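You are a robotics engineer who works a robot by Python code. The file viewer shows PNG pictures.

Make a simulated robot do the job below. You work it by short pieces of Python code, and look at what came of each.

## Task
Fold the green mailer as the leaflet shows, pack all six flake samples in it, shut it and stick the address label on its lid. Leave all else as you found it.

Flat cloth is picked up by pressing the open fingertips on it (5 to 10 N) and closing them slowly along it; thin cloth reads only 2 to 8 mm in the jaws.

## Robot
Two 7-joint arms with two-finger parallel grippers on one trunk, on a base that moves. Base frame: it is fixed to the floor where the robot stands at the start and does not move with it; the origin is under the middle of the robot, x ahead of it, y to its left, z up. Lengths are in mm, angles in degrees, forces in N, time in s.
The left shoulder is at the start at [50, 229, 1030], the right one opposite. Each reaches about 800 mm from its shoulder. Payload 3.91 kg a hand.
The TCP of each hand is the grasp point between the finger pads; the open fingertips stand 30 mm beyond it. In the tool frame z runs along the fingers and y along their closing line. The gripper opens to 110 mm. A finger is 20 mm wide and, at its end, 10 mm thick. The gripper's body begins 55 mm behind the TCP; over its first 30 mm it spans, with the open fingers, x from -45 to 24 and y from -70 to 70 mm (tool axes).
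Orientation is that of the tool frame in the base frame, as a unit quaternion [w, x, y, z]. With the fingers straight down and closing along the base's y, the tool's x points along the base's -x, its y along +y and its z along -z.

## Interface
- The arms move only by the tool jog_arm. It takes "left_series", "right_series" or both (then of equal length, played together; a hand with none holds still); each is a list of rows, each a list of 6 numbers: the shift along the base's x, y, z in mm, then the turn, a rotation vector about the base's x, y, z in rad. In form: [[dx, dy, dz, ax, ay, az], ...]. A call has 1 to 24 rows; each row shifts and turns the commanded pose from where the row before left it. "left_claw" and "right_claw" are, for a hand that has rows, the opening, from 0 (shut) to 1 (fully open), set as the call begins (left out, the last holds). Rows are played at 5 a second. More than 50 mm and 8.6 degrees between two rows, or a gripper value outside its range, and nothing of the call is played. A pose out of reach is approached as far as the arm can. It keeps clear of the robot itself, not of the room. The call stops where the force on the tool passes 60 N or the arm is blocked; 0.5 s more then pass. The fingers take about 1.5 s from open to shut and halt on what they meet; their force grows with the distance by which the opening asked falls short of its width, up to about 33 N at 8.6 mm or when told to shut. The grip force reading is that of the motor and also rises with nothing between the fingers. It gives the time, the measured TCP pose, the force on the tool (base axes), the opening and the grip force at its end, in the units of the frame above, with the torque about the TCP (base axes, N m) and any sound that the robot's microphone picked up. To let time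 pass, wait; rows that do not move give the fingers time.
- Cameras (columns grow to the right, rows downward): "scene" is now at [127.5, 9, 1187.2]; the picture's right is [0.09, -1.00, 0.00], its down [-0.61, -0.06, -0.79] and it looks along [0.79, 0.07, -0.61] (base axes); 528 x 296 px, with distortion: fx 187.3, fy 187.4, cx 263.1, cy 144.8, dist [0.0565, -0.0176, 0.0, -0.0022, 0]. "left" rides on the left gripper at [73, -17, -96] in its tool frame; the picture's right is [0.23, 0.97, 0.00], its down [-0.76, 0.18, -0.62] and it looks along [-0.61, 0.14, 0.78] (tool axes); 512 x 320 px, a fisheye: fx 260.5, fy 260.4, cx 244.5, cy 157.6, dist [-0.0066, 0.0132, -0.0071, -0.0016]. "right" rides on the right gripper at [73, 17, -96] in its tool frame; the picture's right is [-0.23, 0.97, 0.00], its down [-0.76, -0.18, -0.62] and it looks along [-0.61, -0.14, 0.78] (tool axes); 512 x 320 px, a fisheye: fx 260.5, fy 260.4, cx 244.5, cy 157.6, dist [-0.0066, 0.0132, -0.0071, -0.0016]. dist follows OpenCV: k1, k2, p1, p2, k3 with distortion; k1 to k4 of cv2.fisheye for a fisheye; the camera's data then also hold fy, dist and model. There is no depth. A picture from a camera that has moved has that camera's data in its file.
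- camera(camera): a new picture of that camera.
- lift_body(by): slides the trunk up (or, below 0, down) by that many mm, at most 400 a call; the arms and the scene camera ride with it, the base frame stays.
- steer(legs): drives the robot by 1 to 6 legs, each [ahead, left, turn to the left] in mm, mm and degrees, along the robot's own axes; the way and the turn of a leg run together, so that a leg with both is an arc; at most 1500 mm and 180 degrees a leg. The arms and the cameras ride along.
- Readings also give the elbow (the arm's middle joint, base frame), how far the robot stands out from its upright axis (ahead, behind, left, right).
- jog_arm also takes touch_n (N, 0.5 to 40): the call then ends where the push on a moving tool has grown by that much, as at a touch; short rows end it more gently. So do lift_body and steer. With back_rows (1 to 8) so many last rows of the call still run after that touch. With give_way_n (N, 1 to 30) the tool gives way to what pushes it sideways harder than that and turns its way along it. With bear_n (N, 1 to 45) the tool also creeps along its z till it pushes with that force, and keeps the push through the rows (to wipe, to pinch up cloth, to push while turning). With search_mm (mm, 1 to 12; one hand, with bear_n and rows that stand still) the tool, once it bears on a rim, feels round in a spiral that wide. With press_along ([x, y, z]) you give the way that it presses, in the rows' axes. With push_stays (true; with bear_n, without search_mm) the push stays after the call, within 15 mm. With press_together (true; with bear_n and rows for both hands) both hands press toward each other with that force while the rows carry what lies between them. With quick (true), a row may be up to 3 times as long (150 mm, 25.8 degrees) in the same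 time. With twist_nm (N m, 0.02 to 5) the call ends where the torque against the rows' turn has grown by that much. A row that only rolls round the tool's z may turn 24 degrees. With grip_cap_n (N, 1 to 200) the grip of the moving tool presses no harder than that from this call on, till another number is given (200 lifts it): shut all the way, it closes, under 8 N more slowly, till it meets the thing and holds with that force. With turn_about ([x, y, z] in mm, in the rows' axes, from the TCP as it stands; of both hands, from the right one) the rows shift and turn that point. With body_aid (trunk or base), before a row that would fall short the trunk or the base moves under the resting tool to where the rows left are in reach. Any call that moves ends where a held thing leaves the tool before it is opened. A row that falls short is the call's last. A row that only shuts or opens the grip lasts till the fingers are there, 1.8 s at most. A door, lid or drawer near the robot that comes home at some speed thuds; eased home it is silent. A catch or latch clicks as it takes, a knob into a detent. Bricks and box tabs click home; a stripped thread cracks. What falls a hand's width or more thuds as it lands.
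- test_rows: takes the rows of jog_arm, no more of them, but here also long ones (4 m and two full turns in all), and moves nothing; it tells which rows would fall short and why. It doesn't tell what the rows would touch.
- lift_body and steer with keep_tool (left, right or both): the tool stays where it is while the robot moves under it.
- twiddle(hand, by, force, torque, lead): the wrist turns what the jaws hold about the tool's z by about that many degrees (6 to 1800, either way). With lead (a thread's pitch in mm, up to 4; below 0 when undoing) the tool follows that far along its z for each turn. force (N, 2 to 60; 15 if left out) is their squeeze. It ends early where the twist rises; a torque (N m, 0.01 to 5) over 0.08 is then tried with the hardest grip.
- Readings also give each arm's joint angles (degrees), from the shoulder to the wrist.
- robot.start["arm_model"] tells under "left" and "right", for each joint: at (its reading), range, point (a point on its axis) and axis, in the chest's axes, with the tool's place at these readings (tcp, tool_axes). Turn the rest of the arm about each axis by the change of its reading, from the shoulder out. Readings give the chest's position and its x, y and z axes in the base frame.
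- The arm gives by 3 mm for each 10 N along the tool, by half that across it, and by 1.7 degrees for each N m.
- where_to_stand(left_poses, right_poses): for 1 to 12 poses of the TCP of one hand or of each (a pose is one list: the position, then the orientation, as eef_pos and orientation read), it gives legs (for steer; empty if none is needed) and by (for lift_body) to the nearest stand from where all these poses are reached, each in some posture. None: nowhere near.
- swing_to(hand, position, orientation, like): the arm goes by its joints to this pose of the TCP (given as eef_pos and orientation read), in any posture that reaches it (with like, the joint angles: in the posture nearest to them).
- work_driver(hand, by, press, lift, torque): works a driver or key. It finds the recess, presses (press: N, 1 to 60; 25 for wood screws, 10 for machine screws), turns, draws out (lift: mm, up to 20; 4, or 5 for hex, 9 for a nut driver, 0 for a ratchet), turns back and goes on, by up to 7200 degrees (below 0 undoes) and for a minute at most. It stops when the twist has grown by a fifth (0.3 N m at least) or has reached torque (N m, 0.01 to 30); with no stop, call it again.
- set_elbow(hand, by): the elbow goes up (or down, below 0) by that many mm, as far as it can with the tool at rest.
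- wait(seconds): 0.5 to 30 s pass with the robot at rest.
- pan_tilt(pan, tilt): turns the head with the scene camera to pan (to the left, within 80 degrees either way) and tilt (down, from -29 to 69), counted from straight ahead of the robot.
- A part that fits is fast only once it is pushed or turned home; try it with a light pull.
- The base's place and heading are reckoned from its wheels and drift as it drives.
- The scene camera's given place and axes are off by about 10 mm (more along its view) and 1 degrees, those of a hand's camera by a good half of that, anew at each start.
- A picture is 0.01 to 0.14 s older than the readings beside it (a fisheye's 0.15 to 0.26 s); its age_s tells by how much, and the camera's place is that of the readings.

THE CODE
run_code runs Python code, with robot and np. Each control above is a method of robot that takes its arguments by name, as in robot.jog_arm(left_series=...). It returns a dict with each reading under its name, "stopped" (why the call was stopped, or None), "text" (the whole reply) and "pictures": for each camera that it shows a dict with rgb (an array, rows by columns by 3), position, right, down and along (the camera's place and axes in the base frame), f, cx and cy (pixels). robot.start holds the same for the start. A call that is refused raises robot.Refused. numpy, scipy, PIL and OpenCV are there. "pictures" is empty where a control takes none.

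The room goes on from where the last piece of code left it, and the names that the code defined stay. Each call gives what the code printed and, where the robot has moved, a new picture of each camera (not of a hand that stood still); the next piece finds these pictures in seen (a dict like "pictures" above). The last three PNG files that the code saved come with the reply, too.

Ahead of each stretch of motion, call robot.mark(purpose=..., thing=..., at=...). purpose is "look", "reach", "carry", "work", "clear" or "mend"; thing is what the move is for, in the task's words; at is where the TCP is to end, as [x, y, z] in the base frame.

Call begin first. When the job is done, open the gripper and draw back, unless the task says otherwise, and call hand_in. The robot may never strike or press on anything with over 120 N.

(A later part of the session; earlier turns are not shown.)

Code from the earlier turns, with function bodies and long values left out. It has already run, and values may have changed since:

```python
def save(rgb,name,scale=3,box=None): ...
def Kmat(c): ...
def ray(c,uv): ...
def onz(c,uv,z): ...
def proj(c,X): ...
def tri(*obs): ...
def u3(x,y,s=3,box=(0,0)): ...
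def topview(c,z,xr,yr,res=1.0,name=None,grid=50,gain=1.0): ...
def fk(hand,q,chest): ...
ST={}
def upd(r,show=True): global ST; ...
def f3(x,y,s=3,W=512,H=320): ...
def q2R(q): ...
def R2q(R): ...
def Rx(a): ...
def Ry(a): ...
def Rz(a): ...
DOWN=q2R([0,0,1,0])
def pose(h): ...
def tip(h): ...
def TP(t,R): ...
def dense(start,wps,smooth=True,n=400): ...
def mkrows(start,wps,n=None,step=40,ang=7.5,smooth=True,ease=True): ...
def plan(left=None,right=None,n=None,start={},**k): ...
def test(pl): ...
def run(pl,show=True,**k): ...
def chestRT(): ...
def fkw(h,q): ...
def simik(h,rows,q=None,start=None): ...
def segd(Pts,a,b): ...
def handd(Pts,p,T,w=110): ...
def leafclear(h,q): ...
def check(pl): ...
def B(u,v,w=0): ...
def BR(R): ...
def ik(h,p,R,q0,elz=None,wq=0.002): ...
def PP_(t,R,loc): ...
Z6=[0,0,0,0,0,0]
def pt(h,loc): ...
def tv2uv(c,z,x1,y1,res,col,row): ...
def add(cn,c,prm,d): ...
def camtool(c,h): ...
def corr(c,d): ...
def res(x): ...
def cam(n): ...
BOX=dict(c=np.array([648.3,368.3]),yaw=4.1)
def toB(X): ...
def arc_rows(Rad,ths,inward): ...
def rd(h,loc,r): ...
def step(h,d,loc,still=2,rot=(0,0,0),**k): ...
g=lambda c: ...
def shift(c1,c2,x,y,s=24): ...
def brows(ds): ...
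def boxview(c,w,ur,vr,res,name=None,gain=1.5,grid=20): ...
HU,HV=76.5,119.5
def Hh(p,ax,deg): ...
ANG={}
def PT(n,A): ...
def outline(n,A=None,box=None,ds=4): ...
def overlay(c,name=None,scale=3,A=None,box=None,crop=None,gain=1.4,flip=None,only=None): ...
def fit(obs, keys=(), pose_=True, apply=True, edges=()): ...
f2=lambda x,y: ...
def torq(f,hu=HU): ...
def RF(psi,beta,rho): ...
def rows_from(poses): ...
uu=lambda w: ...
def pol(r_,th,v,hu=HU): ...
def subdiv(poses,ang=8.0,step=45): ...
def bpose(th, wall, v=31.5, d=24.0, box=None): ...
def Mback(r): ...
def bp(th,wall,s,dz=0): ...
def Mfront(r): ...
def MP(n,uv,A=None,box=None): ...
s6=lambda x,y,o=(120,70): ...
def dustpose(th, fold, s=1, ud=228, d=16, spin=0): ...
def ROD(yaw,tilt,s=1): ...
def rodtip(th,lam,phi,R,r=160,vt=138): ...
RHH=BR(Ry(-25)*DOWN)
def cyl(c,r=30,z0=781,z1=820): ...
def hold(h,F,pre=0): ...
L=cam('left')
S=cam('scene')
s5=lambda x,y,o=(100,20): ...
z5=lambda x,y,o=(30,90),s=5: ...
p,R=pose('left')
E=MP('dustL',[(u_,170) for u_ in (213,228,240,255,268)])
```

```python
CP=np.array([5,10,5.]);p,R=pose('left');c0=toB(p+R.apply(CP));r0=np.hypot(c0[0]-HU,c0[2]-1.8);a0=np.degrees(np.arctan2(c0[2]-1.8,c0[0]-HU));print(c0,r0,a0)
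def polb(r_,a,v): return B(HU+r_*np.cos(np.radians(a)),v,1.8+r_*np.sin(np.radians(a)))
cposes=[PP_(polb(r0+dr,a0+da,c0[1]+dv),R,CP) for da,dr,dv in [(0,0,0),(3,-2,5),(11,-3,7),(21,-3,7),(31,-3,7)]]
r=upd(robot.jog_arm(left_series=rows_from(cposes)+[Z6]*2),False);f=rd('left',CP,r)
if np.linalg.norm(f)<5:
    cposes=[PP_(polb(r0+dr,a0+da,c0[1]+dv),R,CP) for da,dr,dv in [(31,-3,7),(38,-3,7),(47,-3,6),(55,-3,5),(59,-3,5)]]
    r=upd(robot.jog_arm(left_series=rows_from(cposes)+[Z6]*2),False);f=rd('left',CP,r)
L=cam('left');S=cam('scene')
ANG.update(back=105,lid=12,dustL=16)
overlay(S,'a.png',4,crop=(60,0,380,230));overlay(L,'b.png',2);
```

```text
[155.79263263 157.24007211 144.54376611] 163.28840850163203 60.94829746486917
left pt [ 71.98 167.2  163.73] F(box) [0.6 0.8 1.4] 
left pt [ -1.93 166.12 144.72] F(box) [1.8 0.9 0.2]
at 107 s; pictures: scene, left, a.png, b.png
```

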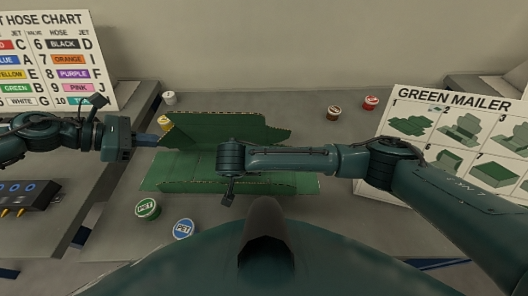

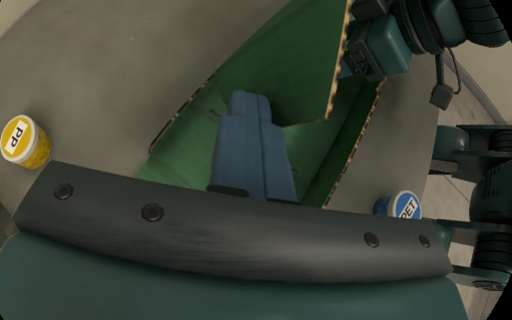

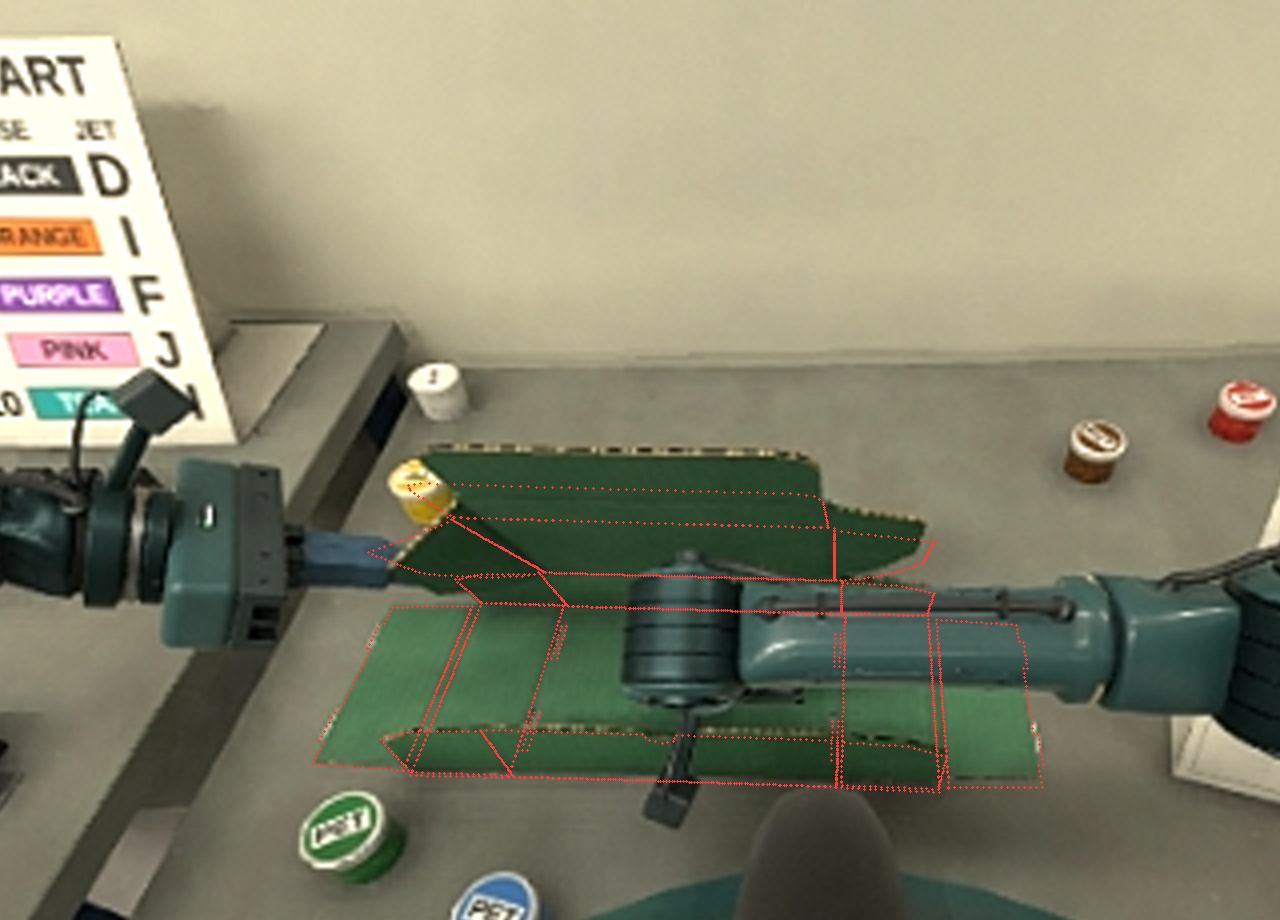

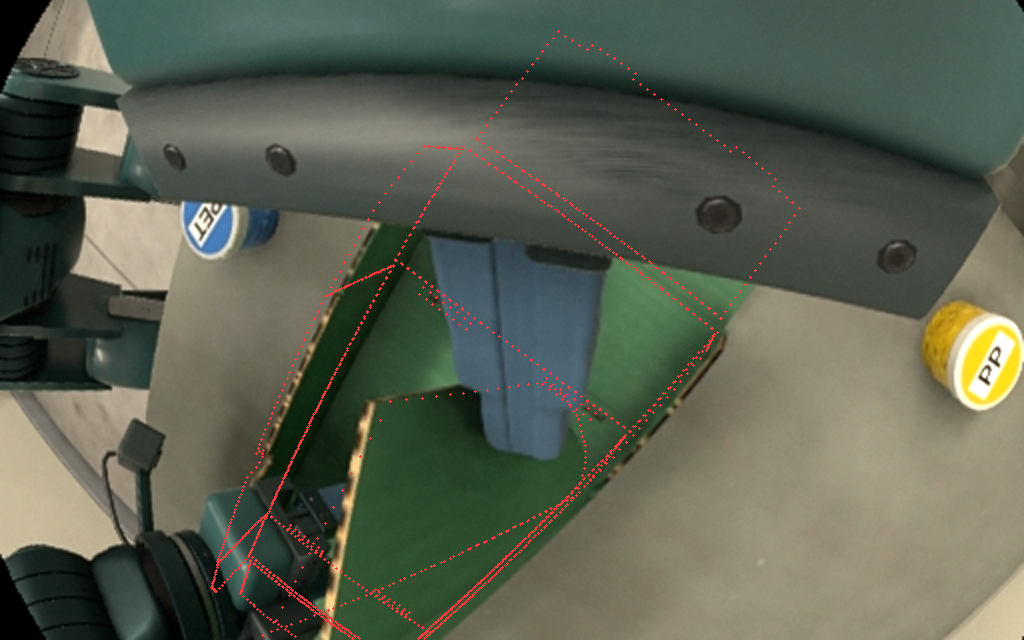

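```python
s4=lambda x,y,o=(60,0):u3(x,y,4,o)
fit([(S,'tuck',(352,0),s4(620,451)),(S,'dustR',(268,-170),s4(924,524)),(S,'lid',(292.5,-108),s4(821,500)),(S,'lid',(292.5,108),s4(457,503)),(S,'inL',(70.7,262),s4(393,606)),(S,'inL',(-70.7,262),s4(315,762)),(S,'inR',(-70.7,-262),s4(1042,779)),(L,'dustL',(268,170),f2(371,403)),(L,'ebL',(127,188),f2(724,340))],keys=['back','lid','dustL'])
print(dict(ANG))
p,R=pose('left');c1=toB(p+R.apply(CP));r1=np.hypot(c1[0]-HU,c1[2]-1.8);a1=np.degrees(np.arctan2(c1[2]-1.8,c1[0]-HU));print(c1,r1,a1)
back=[PP_(polb(r1+dr,a1+da,c1[1]+dv),R,CP) for da,dr,dv in [(0,0,0),(-6,0,0),(-18,0,1),(-31,1,2),(-44,2,3),(-53,2,4),(-57,2,4)]]
RH3=BR(Rx(8)*Rz(90)*DOWN)
t0=toB(tip('right'))
rw=[TP(B(t0[0],t0[1]-8,30),RHH),TP(B(-5,-140,60),BR(Ry(-12)*Rx(4)*Rz(40)*DOWN)),TP(B(0,-228,30),RH3),TP(B(0,-228,12),RH3)]
p0,R0_=pose('right');pr=plan(right=rw,start={'right':(p0+[0,0,-5],R0_)});check(pr)
```

```text
box [596.2 458.8] -2.1 {'back': np.float64(105.7), 'lid': np.float64(7.0), 'dustL': np.float64(32.4)} res [-2.8  0.2  0.6 -1.8  0.8  0.  -1.7 -2.3 -1.4 -0.5 -1.3 -0.4 -1.5 -1.4
 -0.3  0.8  2.6 -2.8]
{'front': np.float64(91.27630276300626), 'back': np.float64(105.65833868314826), 'lid': np.float64(7.02723401904796), 'dustL': np.float64(32.41744911747828)}
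[ -5.91346952 162.57743994 144.72432411] 164.98285480510464 119.96874317434089
right q_end [ 68.  40. -89. 104.  74. -74. -24.] maxerr 0.0 elbow [ 443.  -59. 1066.] leaflet clear (arm,hand) [56 34]
15 rows: every row is in reach
at 107 s; pictures: scene
```

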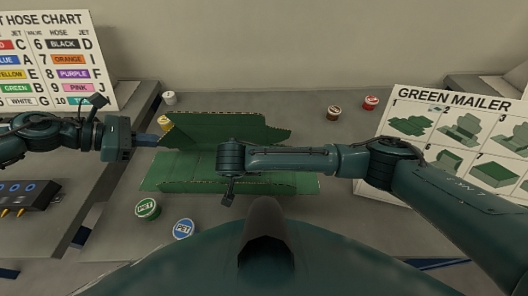

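```python
r=upd(robot.jog_arm(left_series=rows_from(back)+[Z6]*2),False);f=rd('left',CP,r)
robot.mark(purpose="reach",thing="green mailer (right side flap, to hold it down)",at=TP(B(0,-228,4),RH3)[0].round().tolist())
run(pr,right_claw=0.85)
hold('right',22)
L=cam('left');S=cam('scene');Rr=cam('right')
ANG.update(back=62,lid=0,dustL=12)
overlay(S,'a.png',4,crop=(60,0,380,230));overlay(L,'b.png',2);overlay(Rr,'c.png',2);
```

```text
left pt [156.69 166.66 148.02] F(box) [ 0.1 -0.1  0.1] 
t 112.9 stopped None
  left [764.8, 631.6, 926.7] [0.256, 0.742, -0.48, 0.392] F [0.5, -0.4, -0.1] w 0.1 g 25.9 q [65.6, 52.8, -73.4, 66.3, -48.0, 54.9, -75.2] el [406.8, 819.2, 1082.2]
  right [586.0, 226.9, 816.2] [0.047, -0.695, 0.716, 0.046] F [0.6, -0.8, 0.6] w 93.7 g 0.0 q [66.8, 40.1, -89.3, 103.9, 72.2, -73.7, -23.9] el [446.1, -59.7, 1062.1]
  base [168.8, 360.7, -0.7] chest [168.2, 358.2, 1159.5]
  >> right joints allow a turn about the tool's z of: [200.0, -150.0]
right pt [  -0.62 -228.88    2.26] F(box) [ 0.5 -0.4  1.1] stop
right pt [  -0.62 -228.96    1.75] F(box) [-2.7 -3.3 14.3] 
[-3.4, -2.4, 22.2] [-0.16, 0.26, -0.02]
at 115 s; pictures: scene, right, left, a.png, b.png, c.png
```

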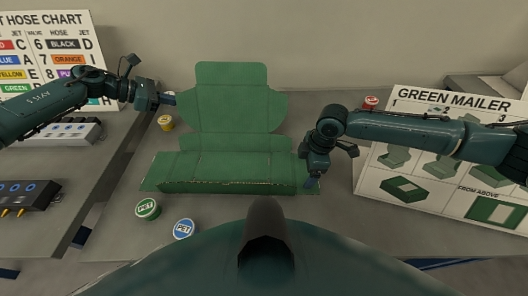

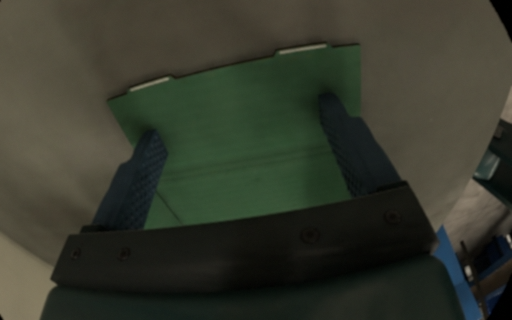

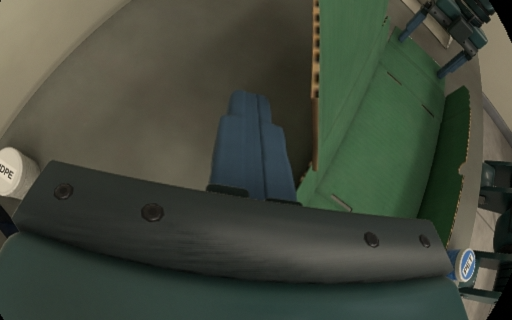

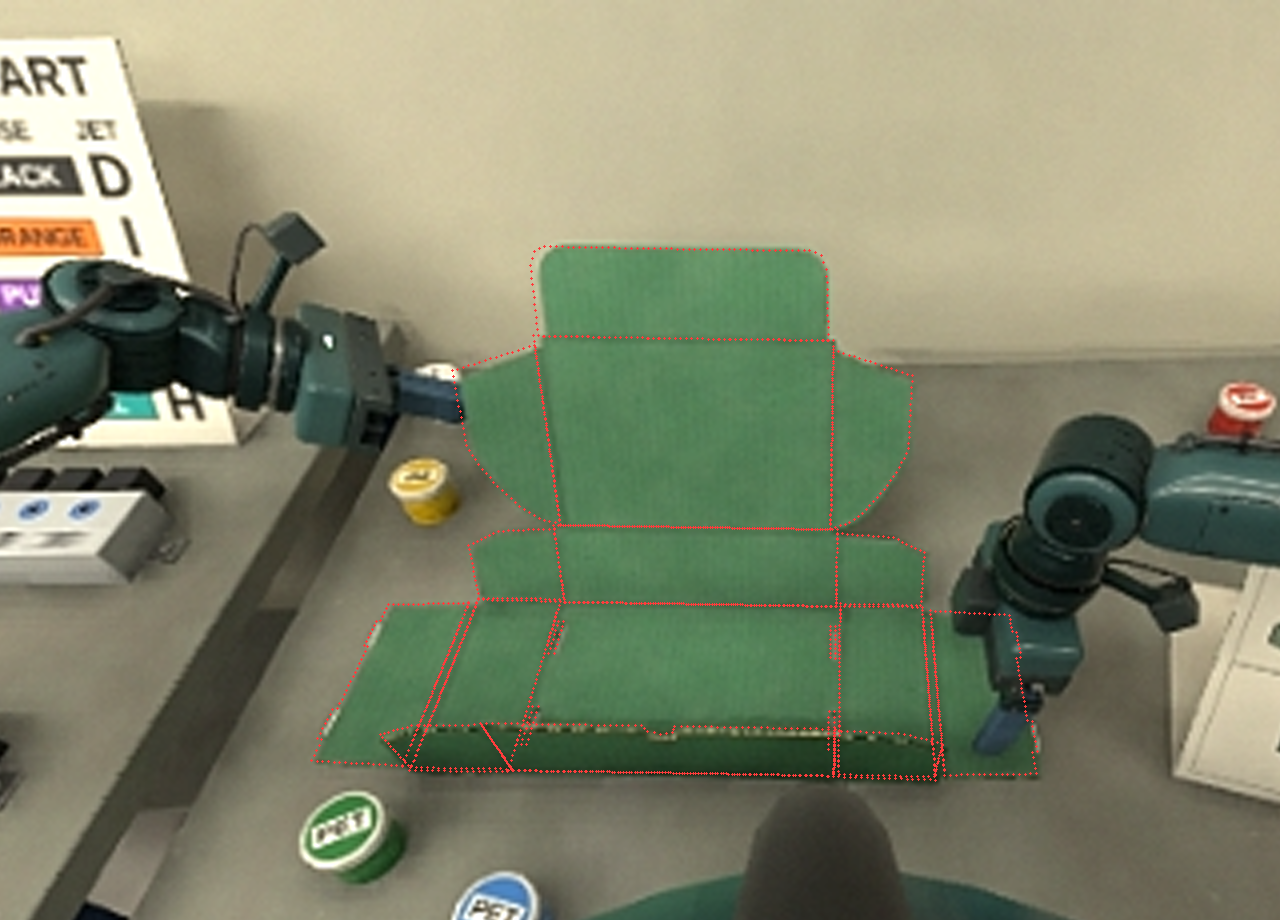

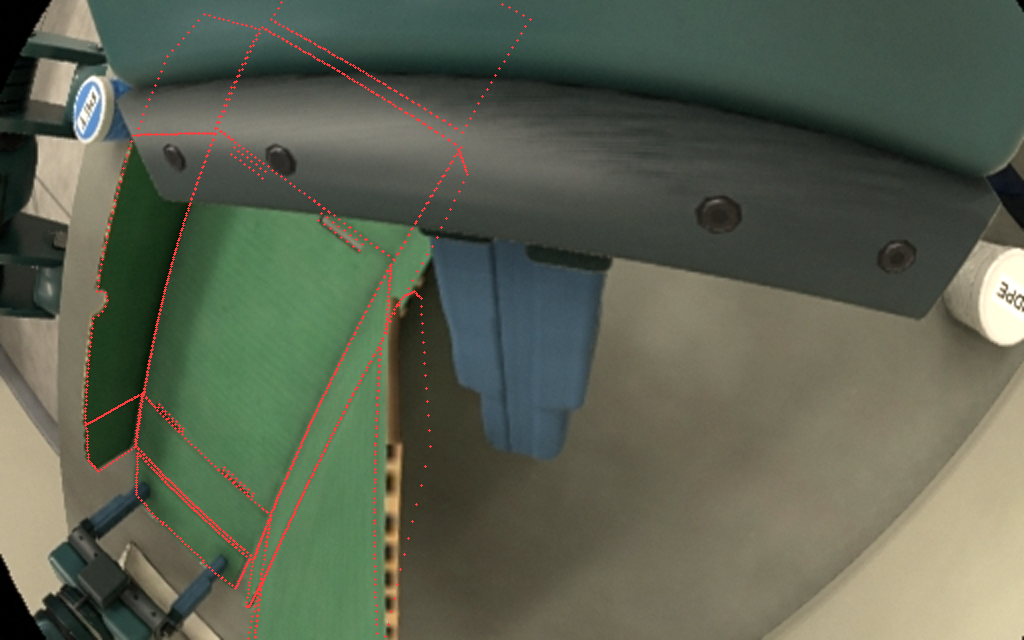

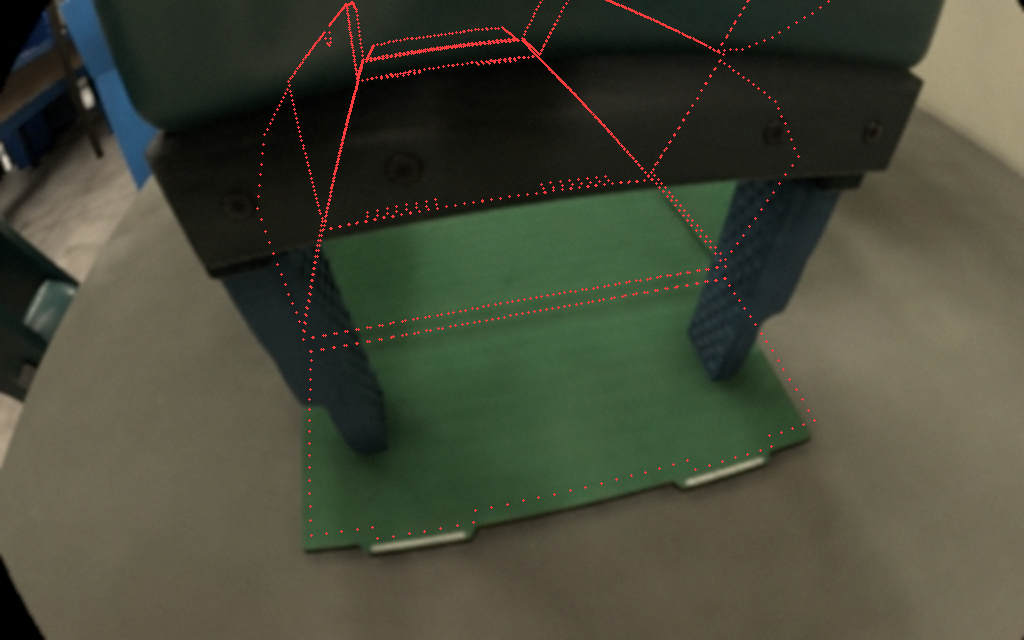

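```python
fit([(Rr,'inR',(70.7,-262),f2(809,436)),(Rr,'inR',(-70.7,-262),f2(305,549)),(S,'tuck',(352,0),s4(684,248)),(S,'dustR',(268,-170),s4(911,376)),(S,'dustL',(268,170),s4(461,374)),(S,'inL',(70.7,262),s4(393,604)),(S,'inL',(-70.7,262),s4(315,762)),(L,'dustL',(268,170),f2(395,446)),(L,'base',(40.2,113.9),f2(342,233)),(L,'lid',(145.8,-112),f2(259,584))],keys=['back','lid','dustL'])
R=ROD(25,56)
st=[(62,-1,24,150,135,4),(64,0,26,142,118,2),(70,2,32,135,106,0),(80,5,32,130,100,0),(92,7,28,130,100,0),(104,8,25,130,100,0),(116,9,25,130,100,0),(126,10,25,130,100,0),(134,10,25,130,100,0),(138,10,25,130,100,0)]
def rodtip2(th,lam,phi,R,r,vt,extra=0):
    z=Rz(-BOX['yaw']).apply(R.apply([0,0,1]));a=np.radians(th);l=np.radians(th+lam)
    h=np.array([HU+69.3*np.cos(a),0,1.8+69.3*np.sin(a)]);er=np.array([np.cos(l),0,np.sin(l)]);nb=np.array([np.sin(l),0,-np.cos(l)])
    g=np.arctan2(z@nb,-z[1]);ph=np.radians(phi)
    b=max((110.5+59.5*np.cos(ph)-vt)*np.tan(g)+19/np.cos(g)-59.5*np.sin(ph),14)+extra
    return B(*(h+er*(r-69.3)+nb*b+np.array([0,vt,0])))
sposes=[pose('left')]+[TP(rodtip2(th,lam,phi,R,r_,vt,ex),R) for th,lam,phi,r_,vt,ex in st[1:]]
print([toB(p_+R_.apply([0,0,30])).round(0).tolist() for p_,R_ in sposes])
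rows=rows_from(subdiv(sposes));check({'left_series':rows})
robot.mark(purpose="work",thing="green mailer (overfold the back wall)",at=sposes[-1][0].round().tolist())
r=upd(robot.jog_arm(left_series=rows+[Z6]*2),False);rd('left',[0,0,30],r)
L=cam('left');S=cam('scene');Rr=cam('right')
ANG.update(back=138,lid=10,dustL=25)
overlay(S,'a.png',4,crop=(60,0,380,230));overlay(L,'b.png',2);
```

```text
box [594.4 455.6] -2.3 {'back': np.float64(61.1), 'lid': np.float64(3.5), 'dustL': np.float64(11.8)} res [-2.3  1.9  1.8  1.3 -0.9  0.5  1.8  0.5 -1.7 -0.2 -0.2  0.2 -0.1 -0.1
  0.1 -0.5  3.2 -1.1  0.1 -1. ]
[[173.0, 159.0, 128.0], [169.0, 118.0, 115.0], [148.0, 106.0, 121.0], [116.0, 100.0, 129.0], [78.0, 100.0, 133.0], [50.0, 100.0, 131.0], [23.0, 100.0, 122.0], [2.0, 100.0, 110.0], [-13.0, 100.0, 99.0], [-19.0, 100.0, 92.0]]
left q_end [ 52.  79. -81. 115. -52.  27. -71.] maxerr 0.0 elbow [ 285.  886. 1114.] leaflet clear (arm,hand) [597 434]
9 rows: every row is in reach
left pt [-15.27 104.6  100.11] F(box) [ 3.4 14.8  9.5]
at 117 s; pictures: scene, left, a.png, b.png
```

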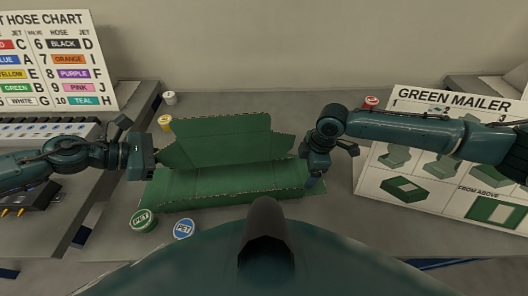

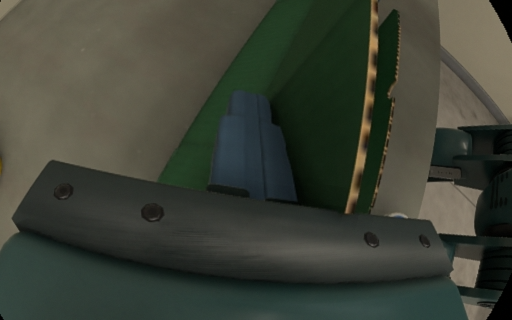

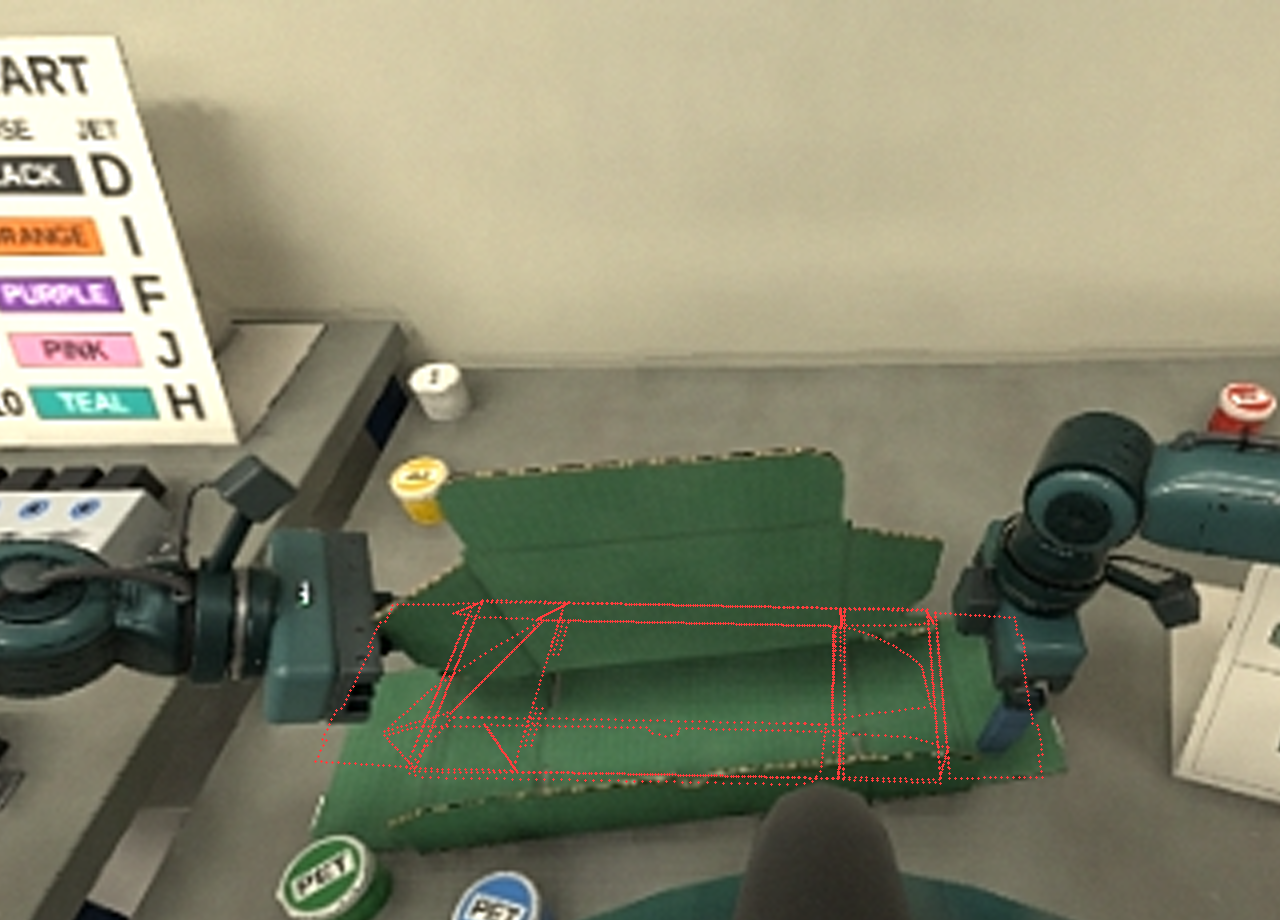

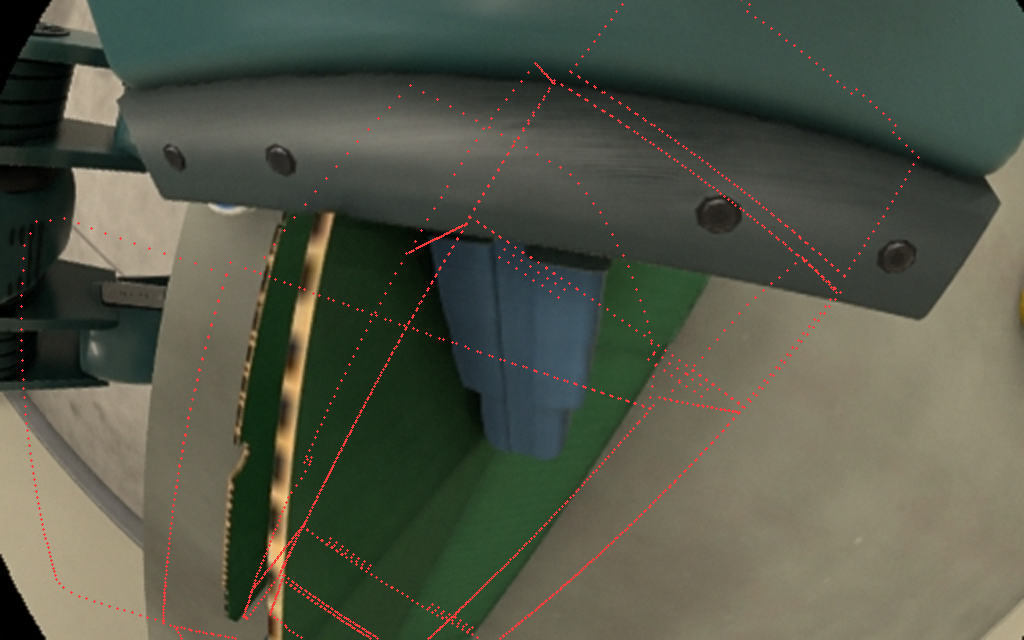

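```python
save(np.clip(S['rgb']*1.6,0,255),'a.png',7,(120,100,340,245));save(np.clip(Rr['rgb'][::-1,::-1]*1.7,0,255),'b.png',2)
print(ST['right_force'],ST['right_torque'],ST['left_torque'])
```

```text
[-2.4, -8.4, 21.1] [-0.37, 0.26, 0.42] [-0.71, -0.7, -0.01]
at 117 s; pictures: a.png, b.png
```

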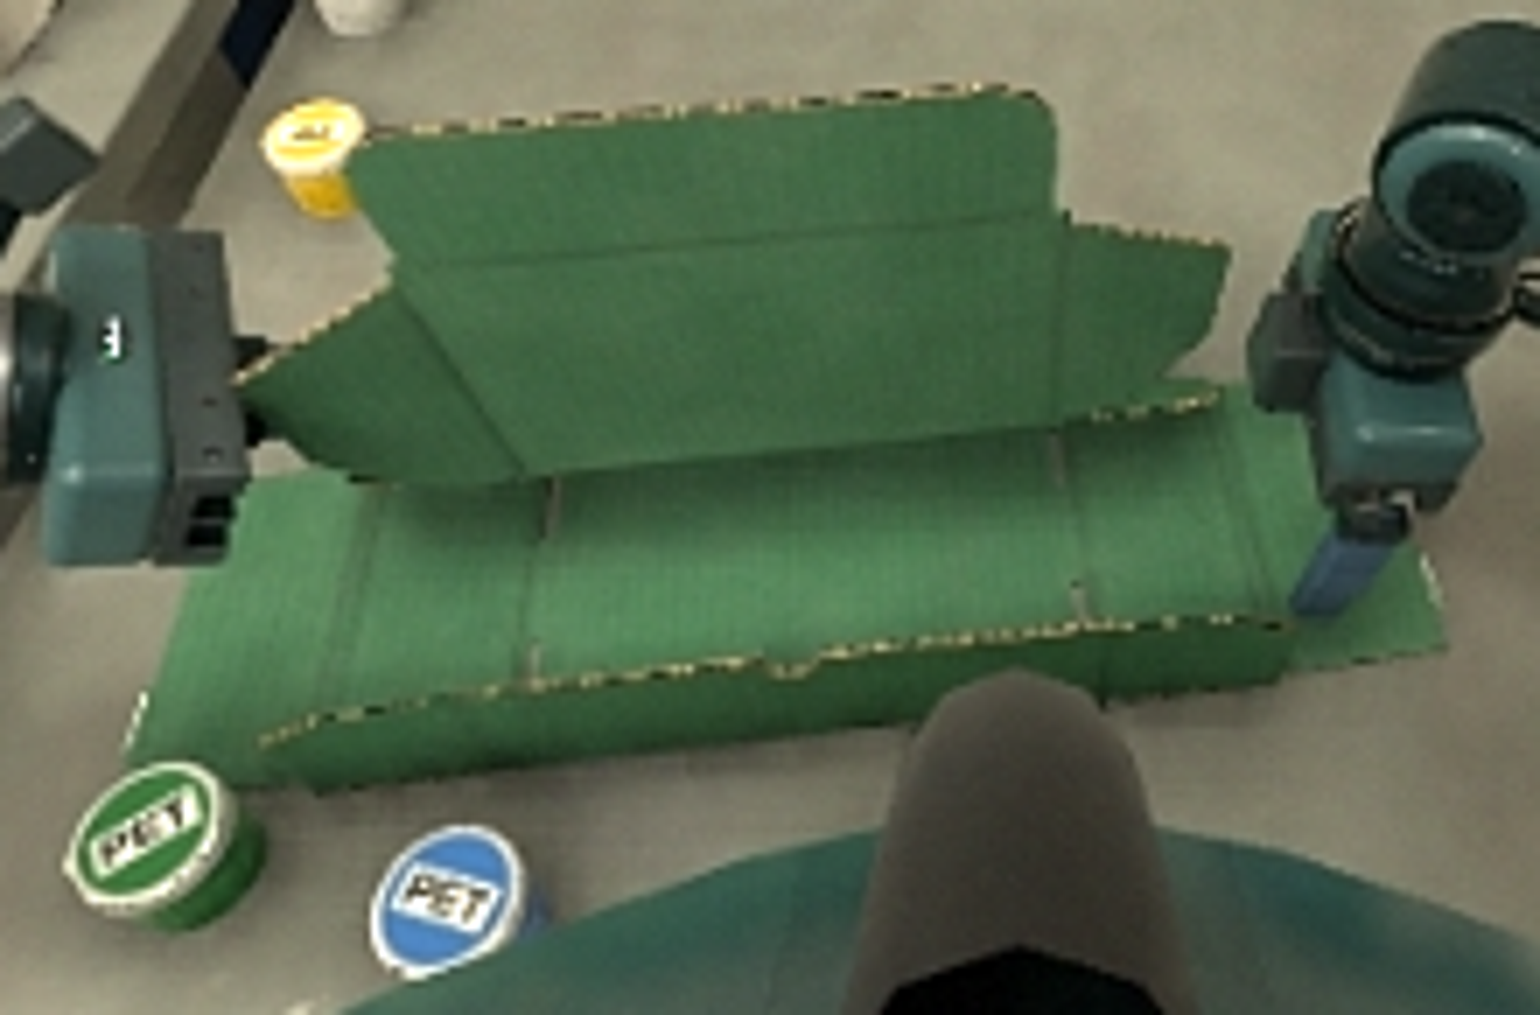

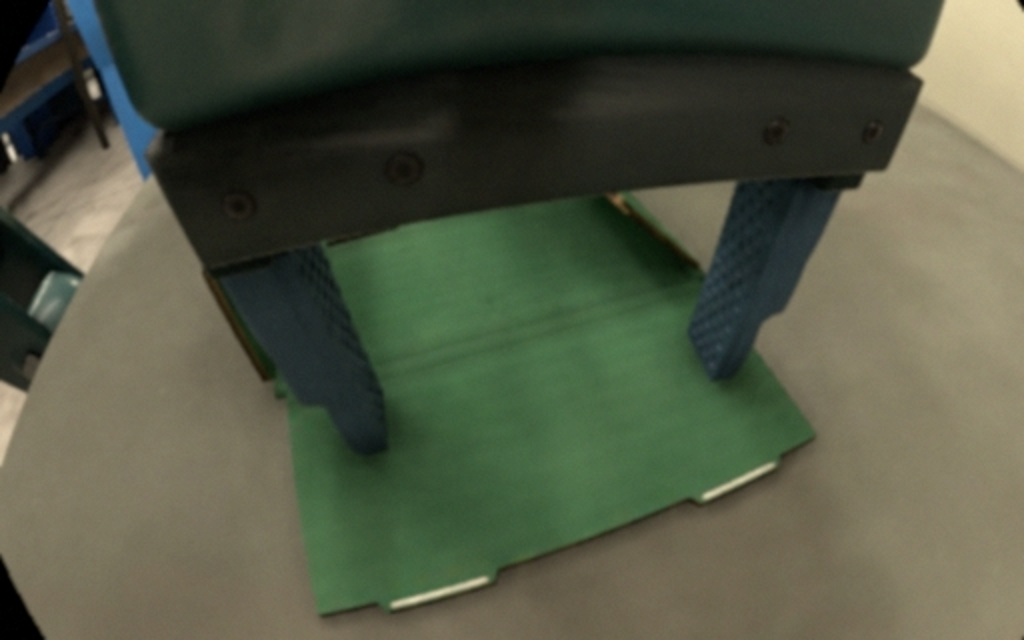

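```python
s7=lambda x,y,o=(120,100):u3(x,y,7,o)
boxold=dict(BOX);BOX['yaw']=5.;ANG.update(back=130,lid=-20)
fit([(Rr,'inR',(70.7,-262),f2(815,434)),(Rr,'inR',(-70.7,-262),f2(320,613)),(S,'tuck',(352,0),s7(700,108)),(S,'dustR',(268,-170),s7(1229,246)),(S,'dustL',(268,170),s7(236,380)),(S,'lid',(292.5,-108),s7(1060,212)),(S,'lid',(292.5,108),s7(392,268)),(S,'lid',(145.8,110.5),s7(524,474)),(S,'lid',(145.8,-110.5),s7(1055,424)),(S,'inR',(-70.7,-262),s7(1449,648)),(S,'base',(-24.5,113.9),s7(536,645)),(S,'base',(24.5,113.9),s7(549,537)),(S,'front',(-134,0),s7(790,674))],keys=['back','lid','dustL','front'])
overlay(S,'a.png',4,crop=(60,0,380,250));overlay(L,'b.png',2)
p,R=pose('left')
E=MP('dustL',[(u_,170) for u_ in (213,240,268)]);print(R.inv().apply(E-p).round(1),toB(tip('left')))
GREEN=onz(S,s7(143,832),818);print(GREEN)
```

```text
box [561.8 443.1] 5.8 {'back': np.float64(137.2), 'lid': np.float64(-42.5), 'dustL': np.float64(22.1), 'front': np.float64(88.9)} res [-2.4  2.3  2.2  0.5  0.9  0.5  1.6 -1.1 -1.3  0.3  1.1 -0.3  0.7 -0.4
  0.5  0.5  0.7  0.3  0.6  0.2  0.1 -0.5  0.2  0.1  1.  -0. ]
[[-19.4  17.9 -27.7]
 [  3.   19.4 -42.7]
 [ 26.3  20.9 -58.1]] [ 33.23708395 114.81248393 100.11392779]
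[441.56243233 660.11794861 818.        ]
at 117 s; pictures: a.png, b.png
```

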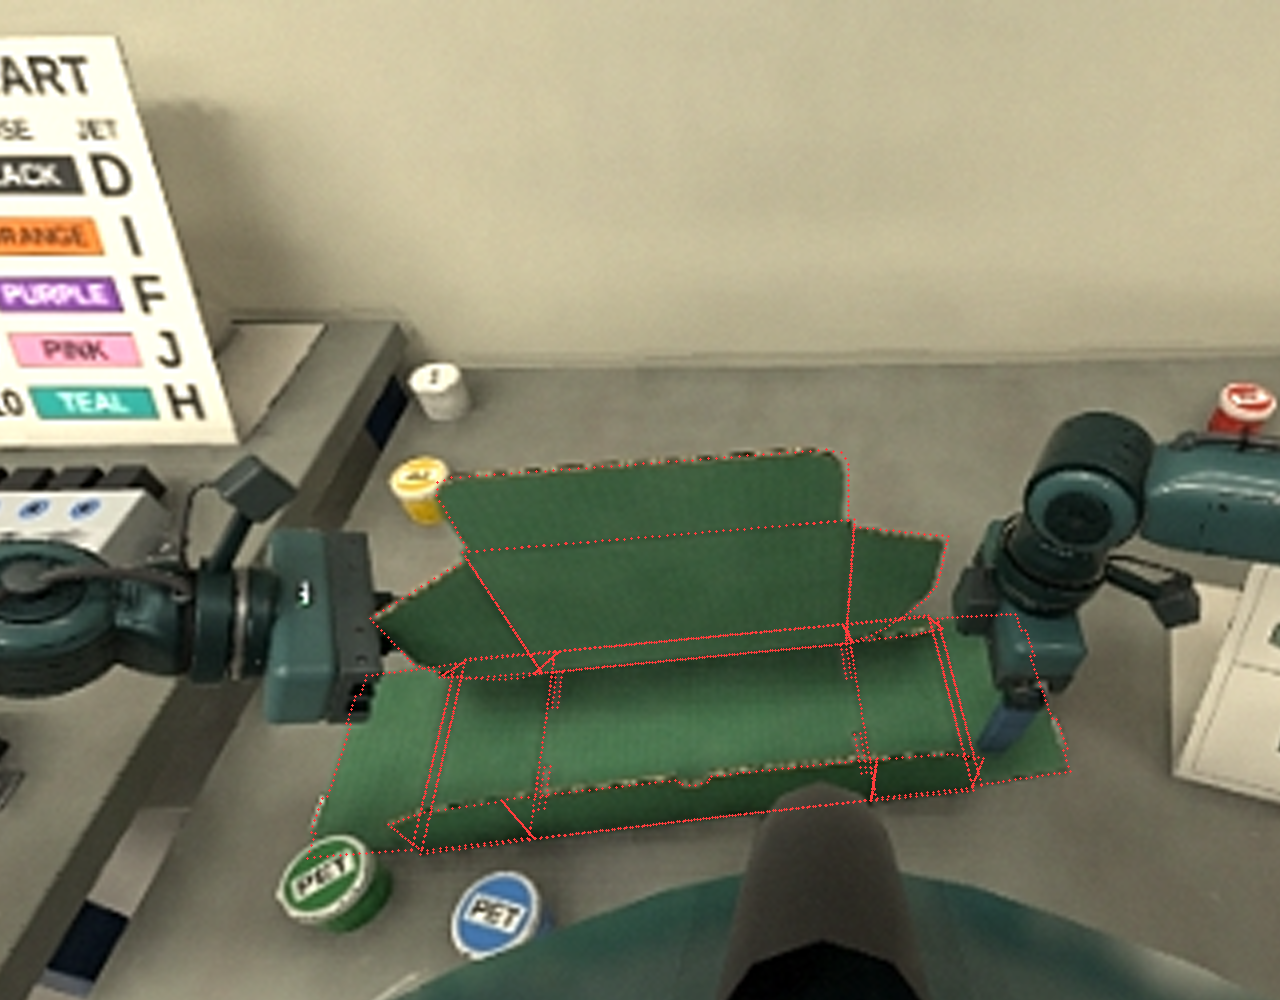

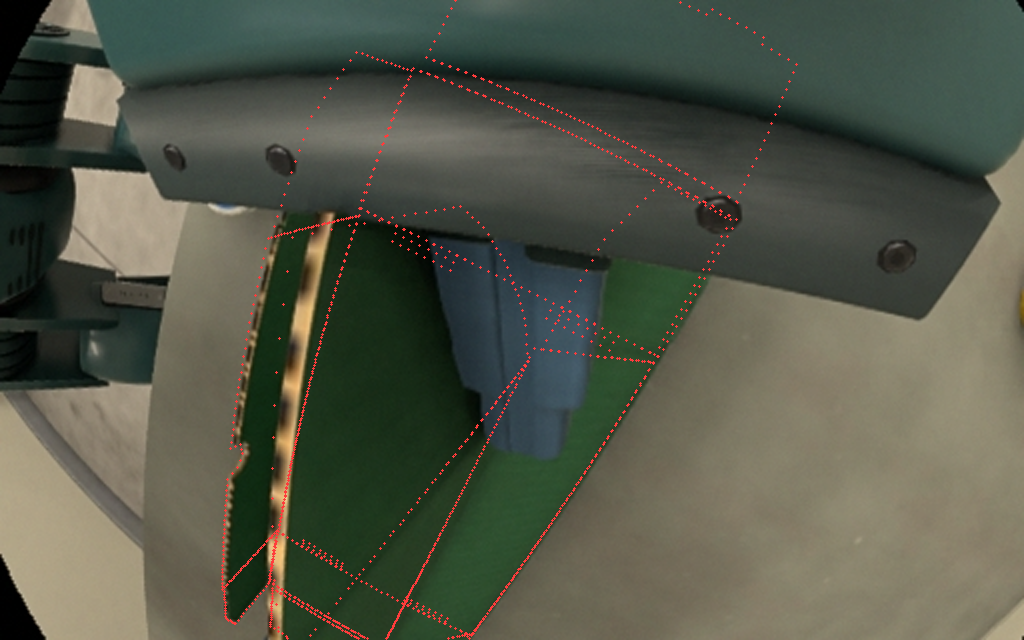

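```python
R=pose('left')[1];R2_=ROD(25,56)
robot.mark(purpose="clear",thing="green mailer (lid)",at=TP(B(118,195,130),R2_)[0].round().tolist())
p0,_=pose('left');start=(p0+[-3,-6,-5],R)
pl=plan(left=[TP(B(36,128,116),R),TP(B(58,142,134),R),TP(B(92,155,142),R2_),TP(B(118,170,138),R2_),TP(B(122,198,125),R2_)],step=22,start={'left':start});check(pl)
run(pl)
L=cam('left');S=cam('scene');Rr=cam('right')
ANG.update(back=88,lid=-15,dustL=12)
overlay(S,'a.png',5,crop=(100,20,360,240));overlay(L,'b.png',2);overlay(Rr,'c.png',2);
```

```text
left q_end [ 54.  78. -71.  96. -44.  41. -73.] maxerr 0.001 elbow [ 292.  886. 1115.] leaflet clear (arm,hand) [610 446]
9 rows: every row is in reach
t 120.0 stopped None
  left [652.8, 674.5, 922.2] [0.239, 0.772, -0.442, 0.39] F [0.3, 0.1, -0.1] w 0.1 g 25.4 q [55.0, 76.3, -72.4, 94.3, -45.1, 42.9, -72.0] el [297.4, 882.7, 1117.1]
  right [586.7, 225.7, 814.0] [0.045, -0.698, 0.713, 0.042] F [-2.0, -4.7, 21.9] w 93.9 g 0.0 q [66.1, 39.6, -89.5, 102.6, 71.6, -73.4, -25.1] el [444.1, -52.9, 1064.1]
  base [168.8, 360.7, -0.7] chest [166.0, 357.6, 1163.6]
  >> right_still pressing with: 22
  >> left joints allow a turn about the tool's z of: [100.0, -250.0]
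at 120 s; pictures: scene, left, a.png, b.png, c.png
```

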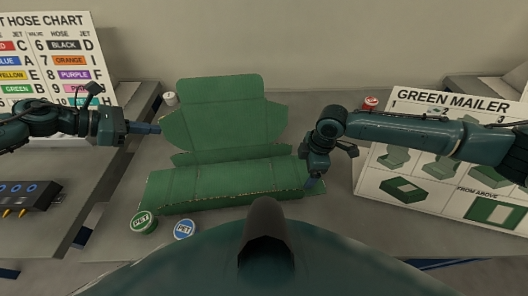

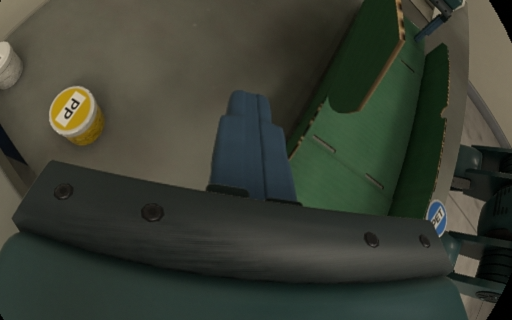

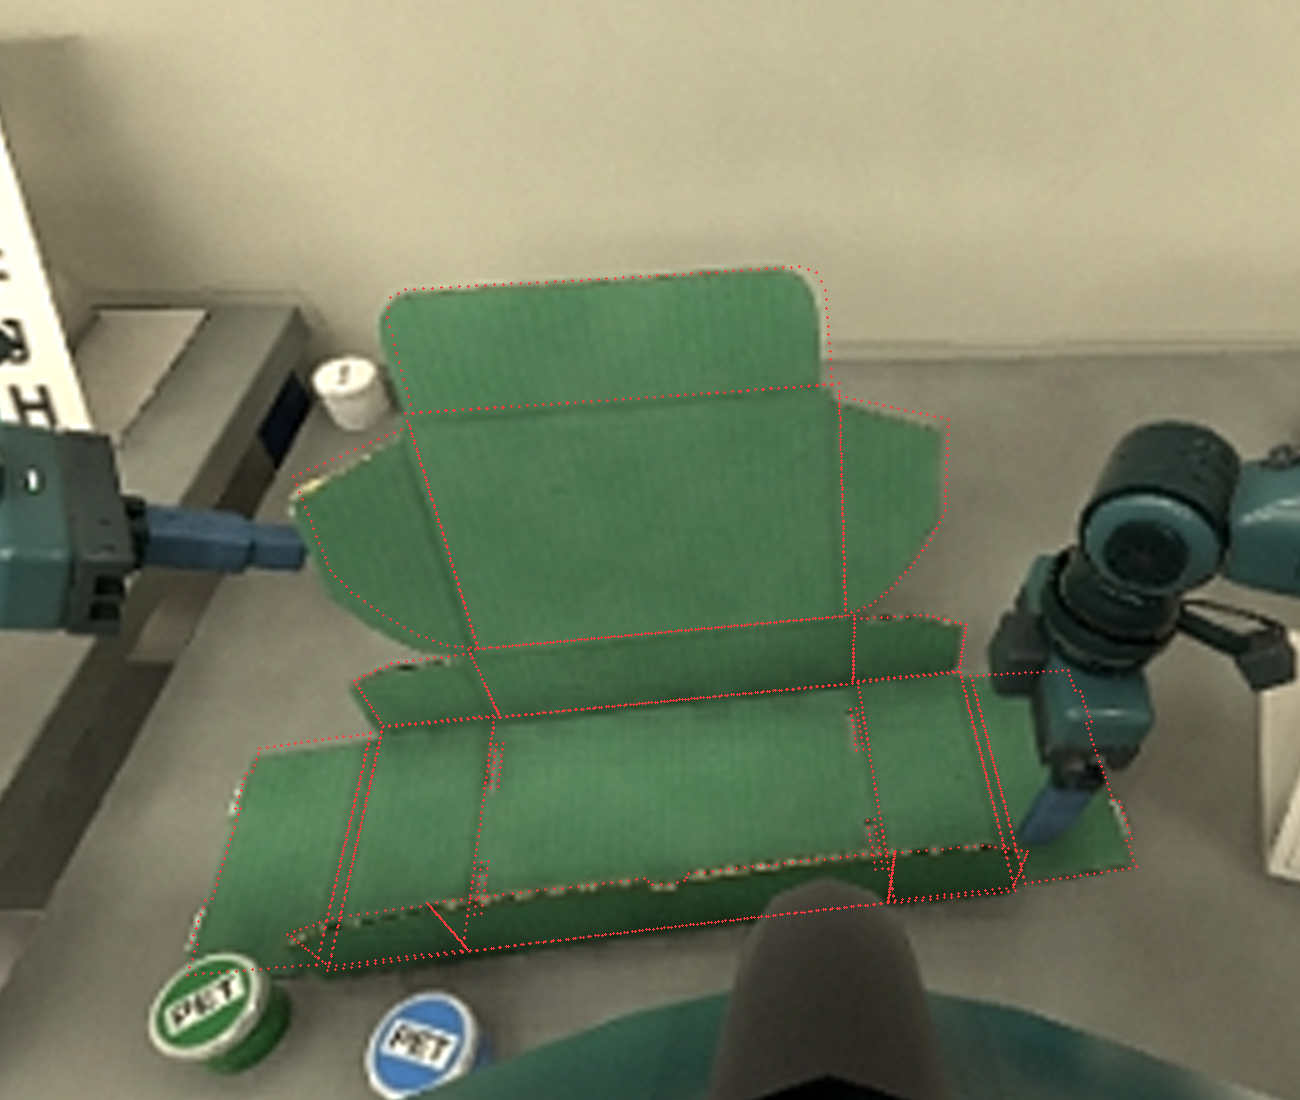

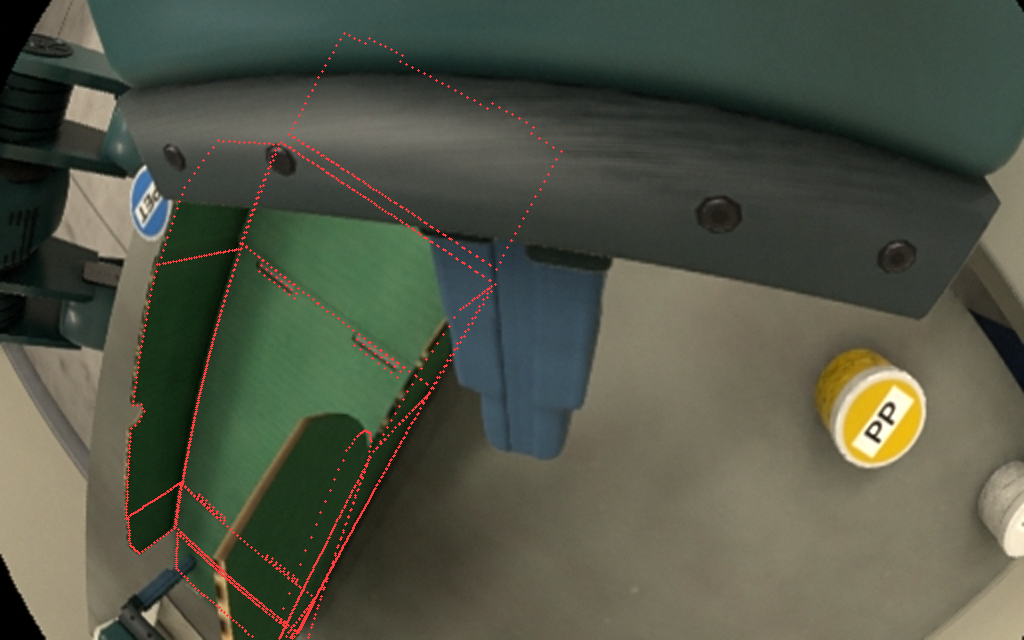

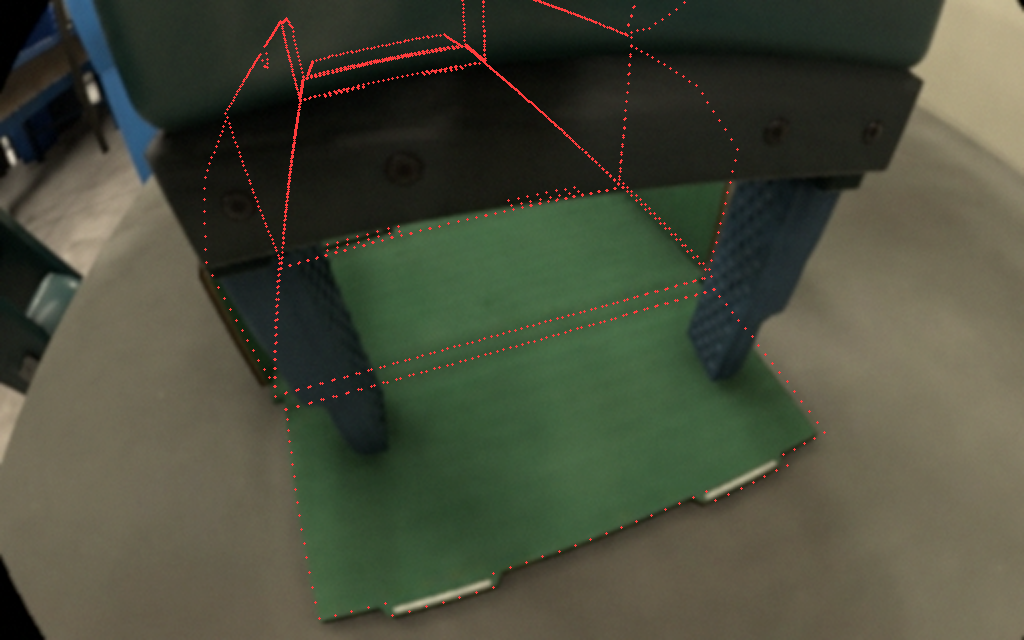

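```python
s5=lambda x,y,o=(100,20):u3(x,y,5,o)
fit([(Rr,'inR',(70.7,-262),f2(816,433)),(Rr,'inR',(-70.7,-262),f2(321,619)),(S,'tuck',(352,0),s5(594,283)),(S,'dustR',(268,-170),s5(942,428)),(S,'dustL',(268,170),s5(292,503)),(S,'lid',(292.5,-108),s5(824,392)),(S,'lid',(145.8,110.5),s5(468,653)),(S,'inL',(70.7,262),s5(257,754)),(S,'ebL',(127,188),s5(356,684)),(L,'dustL',(268,170),f2(221,560)),(L,'dustL',(213,170),f2(306,421)),(L,'base',(40.2,113.9),f2(378,355)),(L,'base',(-40.2,113.9),f2(276,281)),(L,'front',(-134,0),f2(143,412)),(L,'back',(145.8,116),f2(372,442))],keys=['back','lid','dustL','front'])
from matplotlib.path import Path as MPath
```

```text
box [559.9 444.1] 6.2 {'back': np.float64(89.1), 'lid': np.float64(-12.8), 'dustL': np.float64(16.9), 'front': np.float64(91.2)} res [-2.5  2.5  1.3  1.8  1.1  1.3  1.2 -0.2 -2.1 -1.6  1.7  0.2  1.1  0.2
 -0.4 -0.2 -1.4  0.4  2.2 -1.8 -1.3 -1.4  2.   1.   0.6  1.5 -0.5  0.5
  2.5 -0.6]
Traceback (most recent call last):
  File "code65", line 4, in <module>
    from matplotlib.path import Path as MPath
ModuleNotFoundError: No module named 'matplotlib'
at 120 s; pictures: none, as the robot has not moved
```

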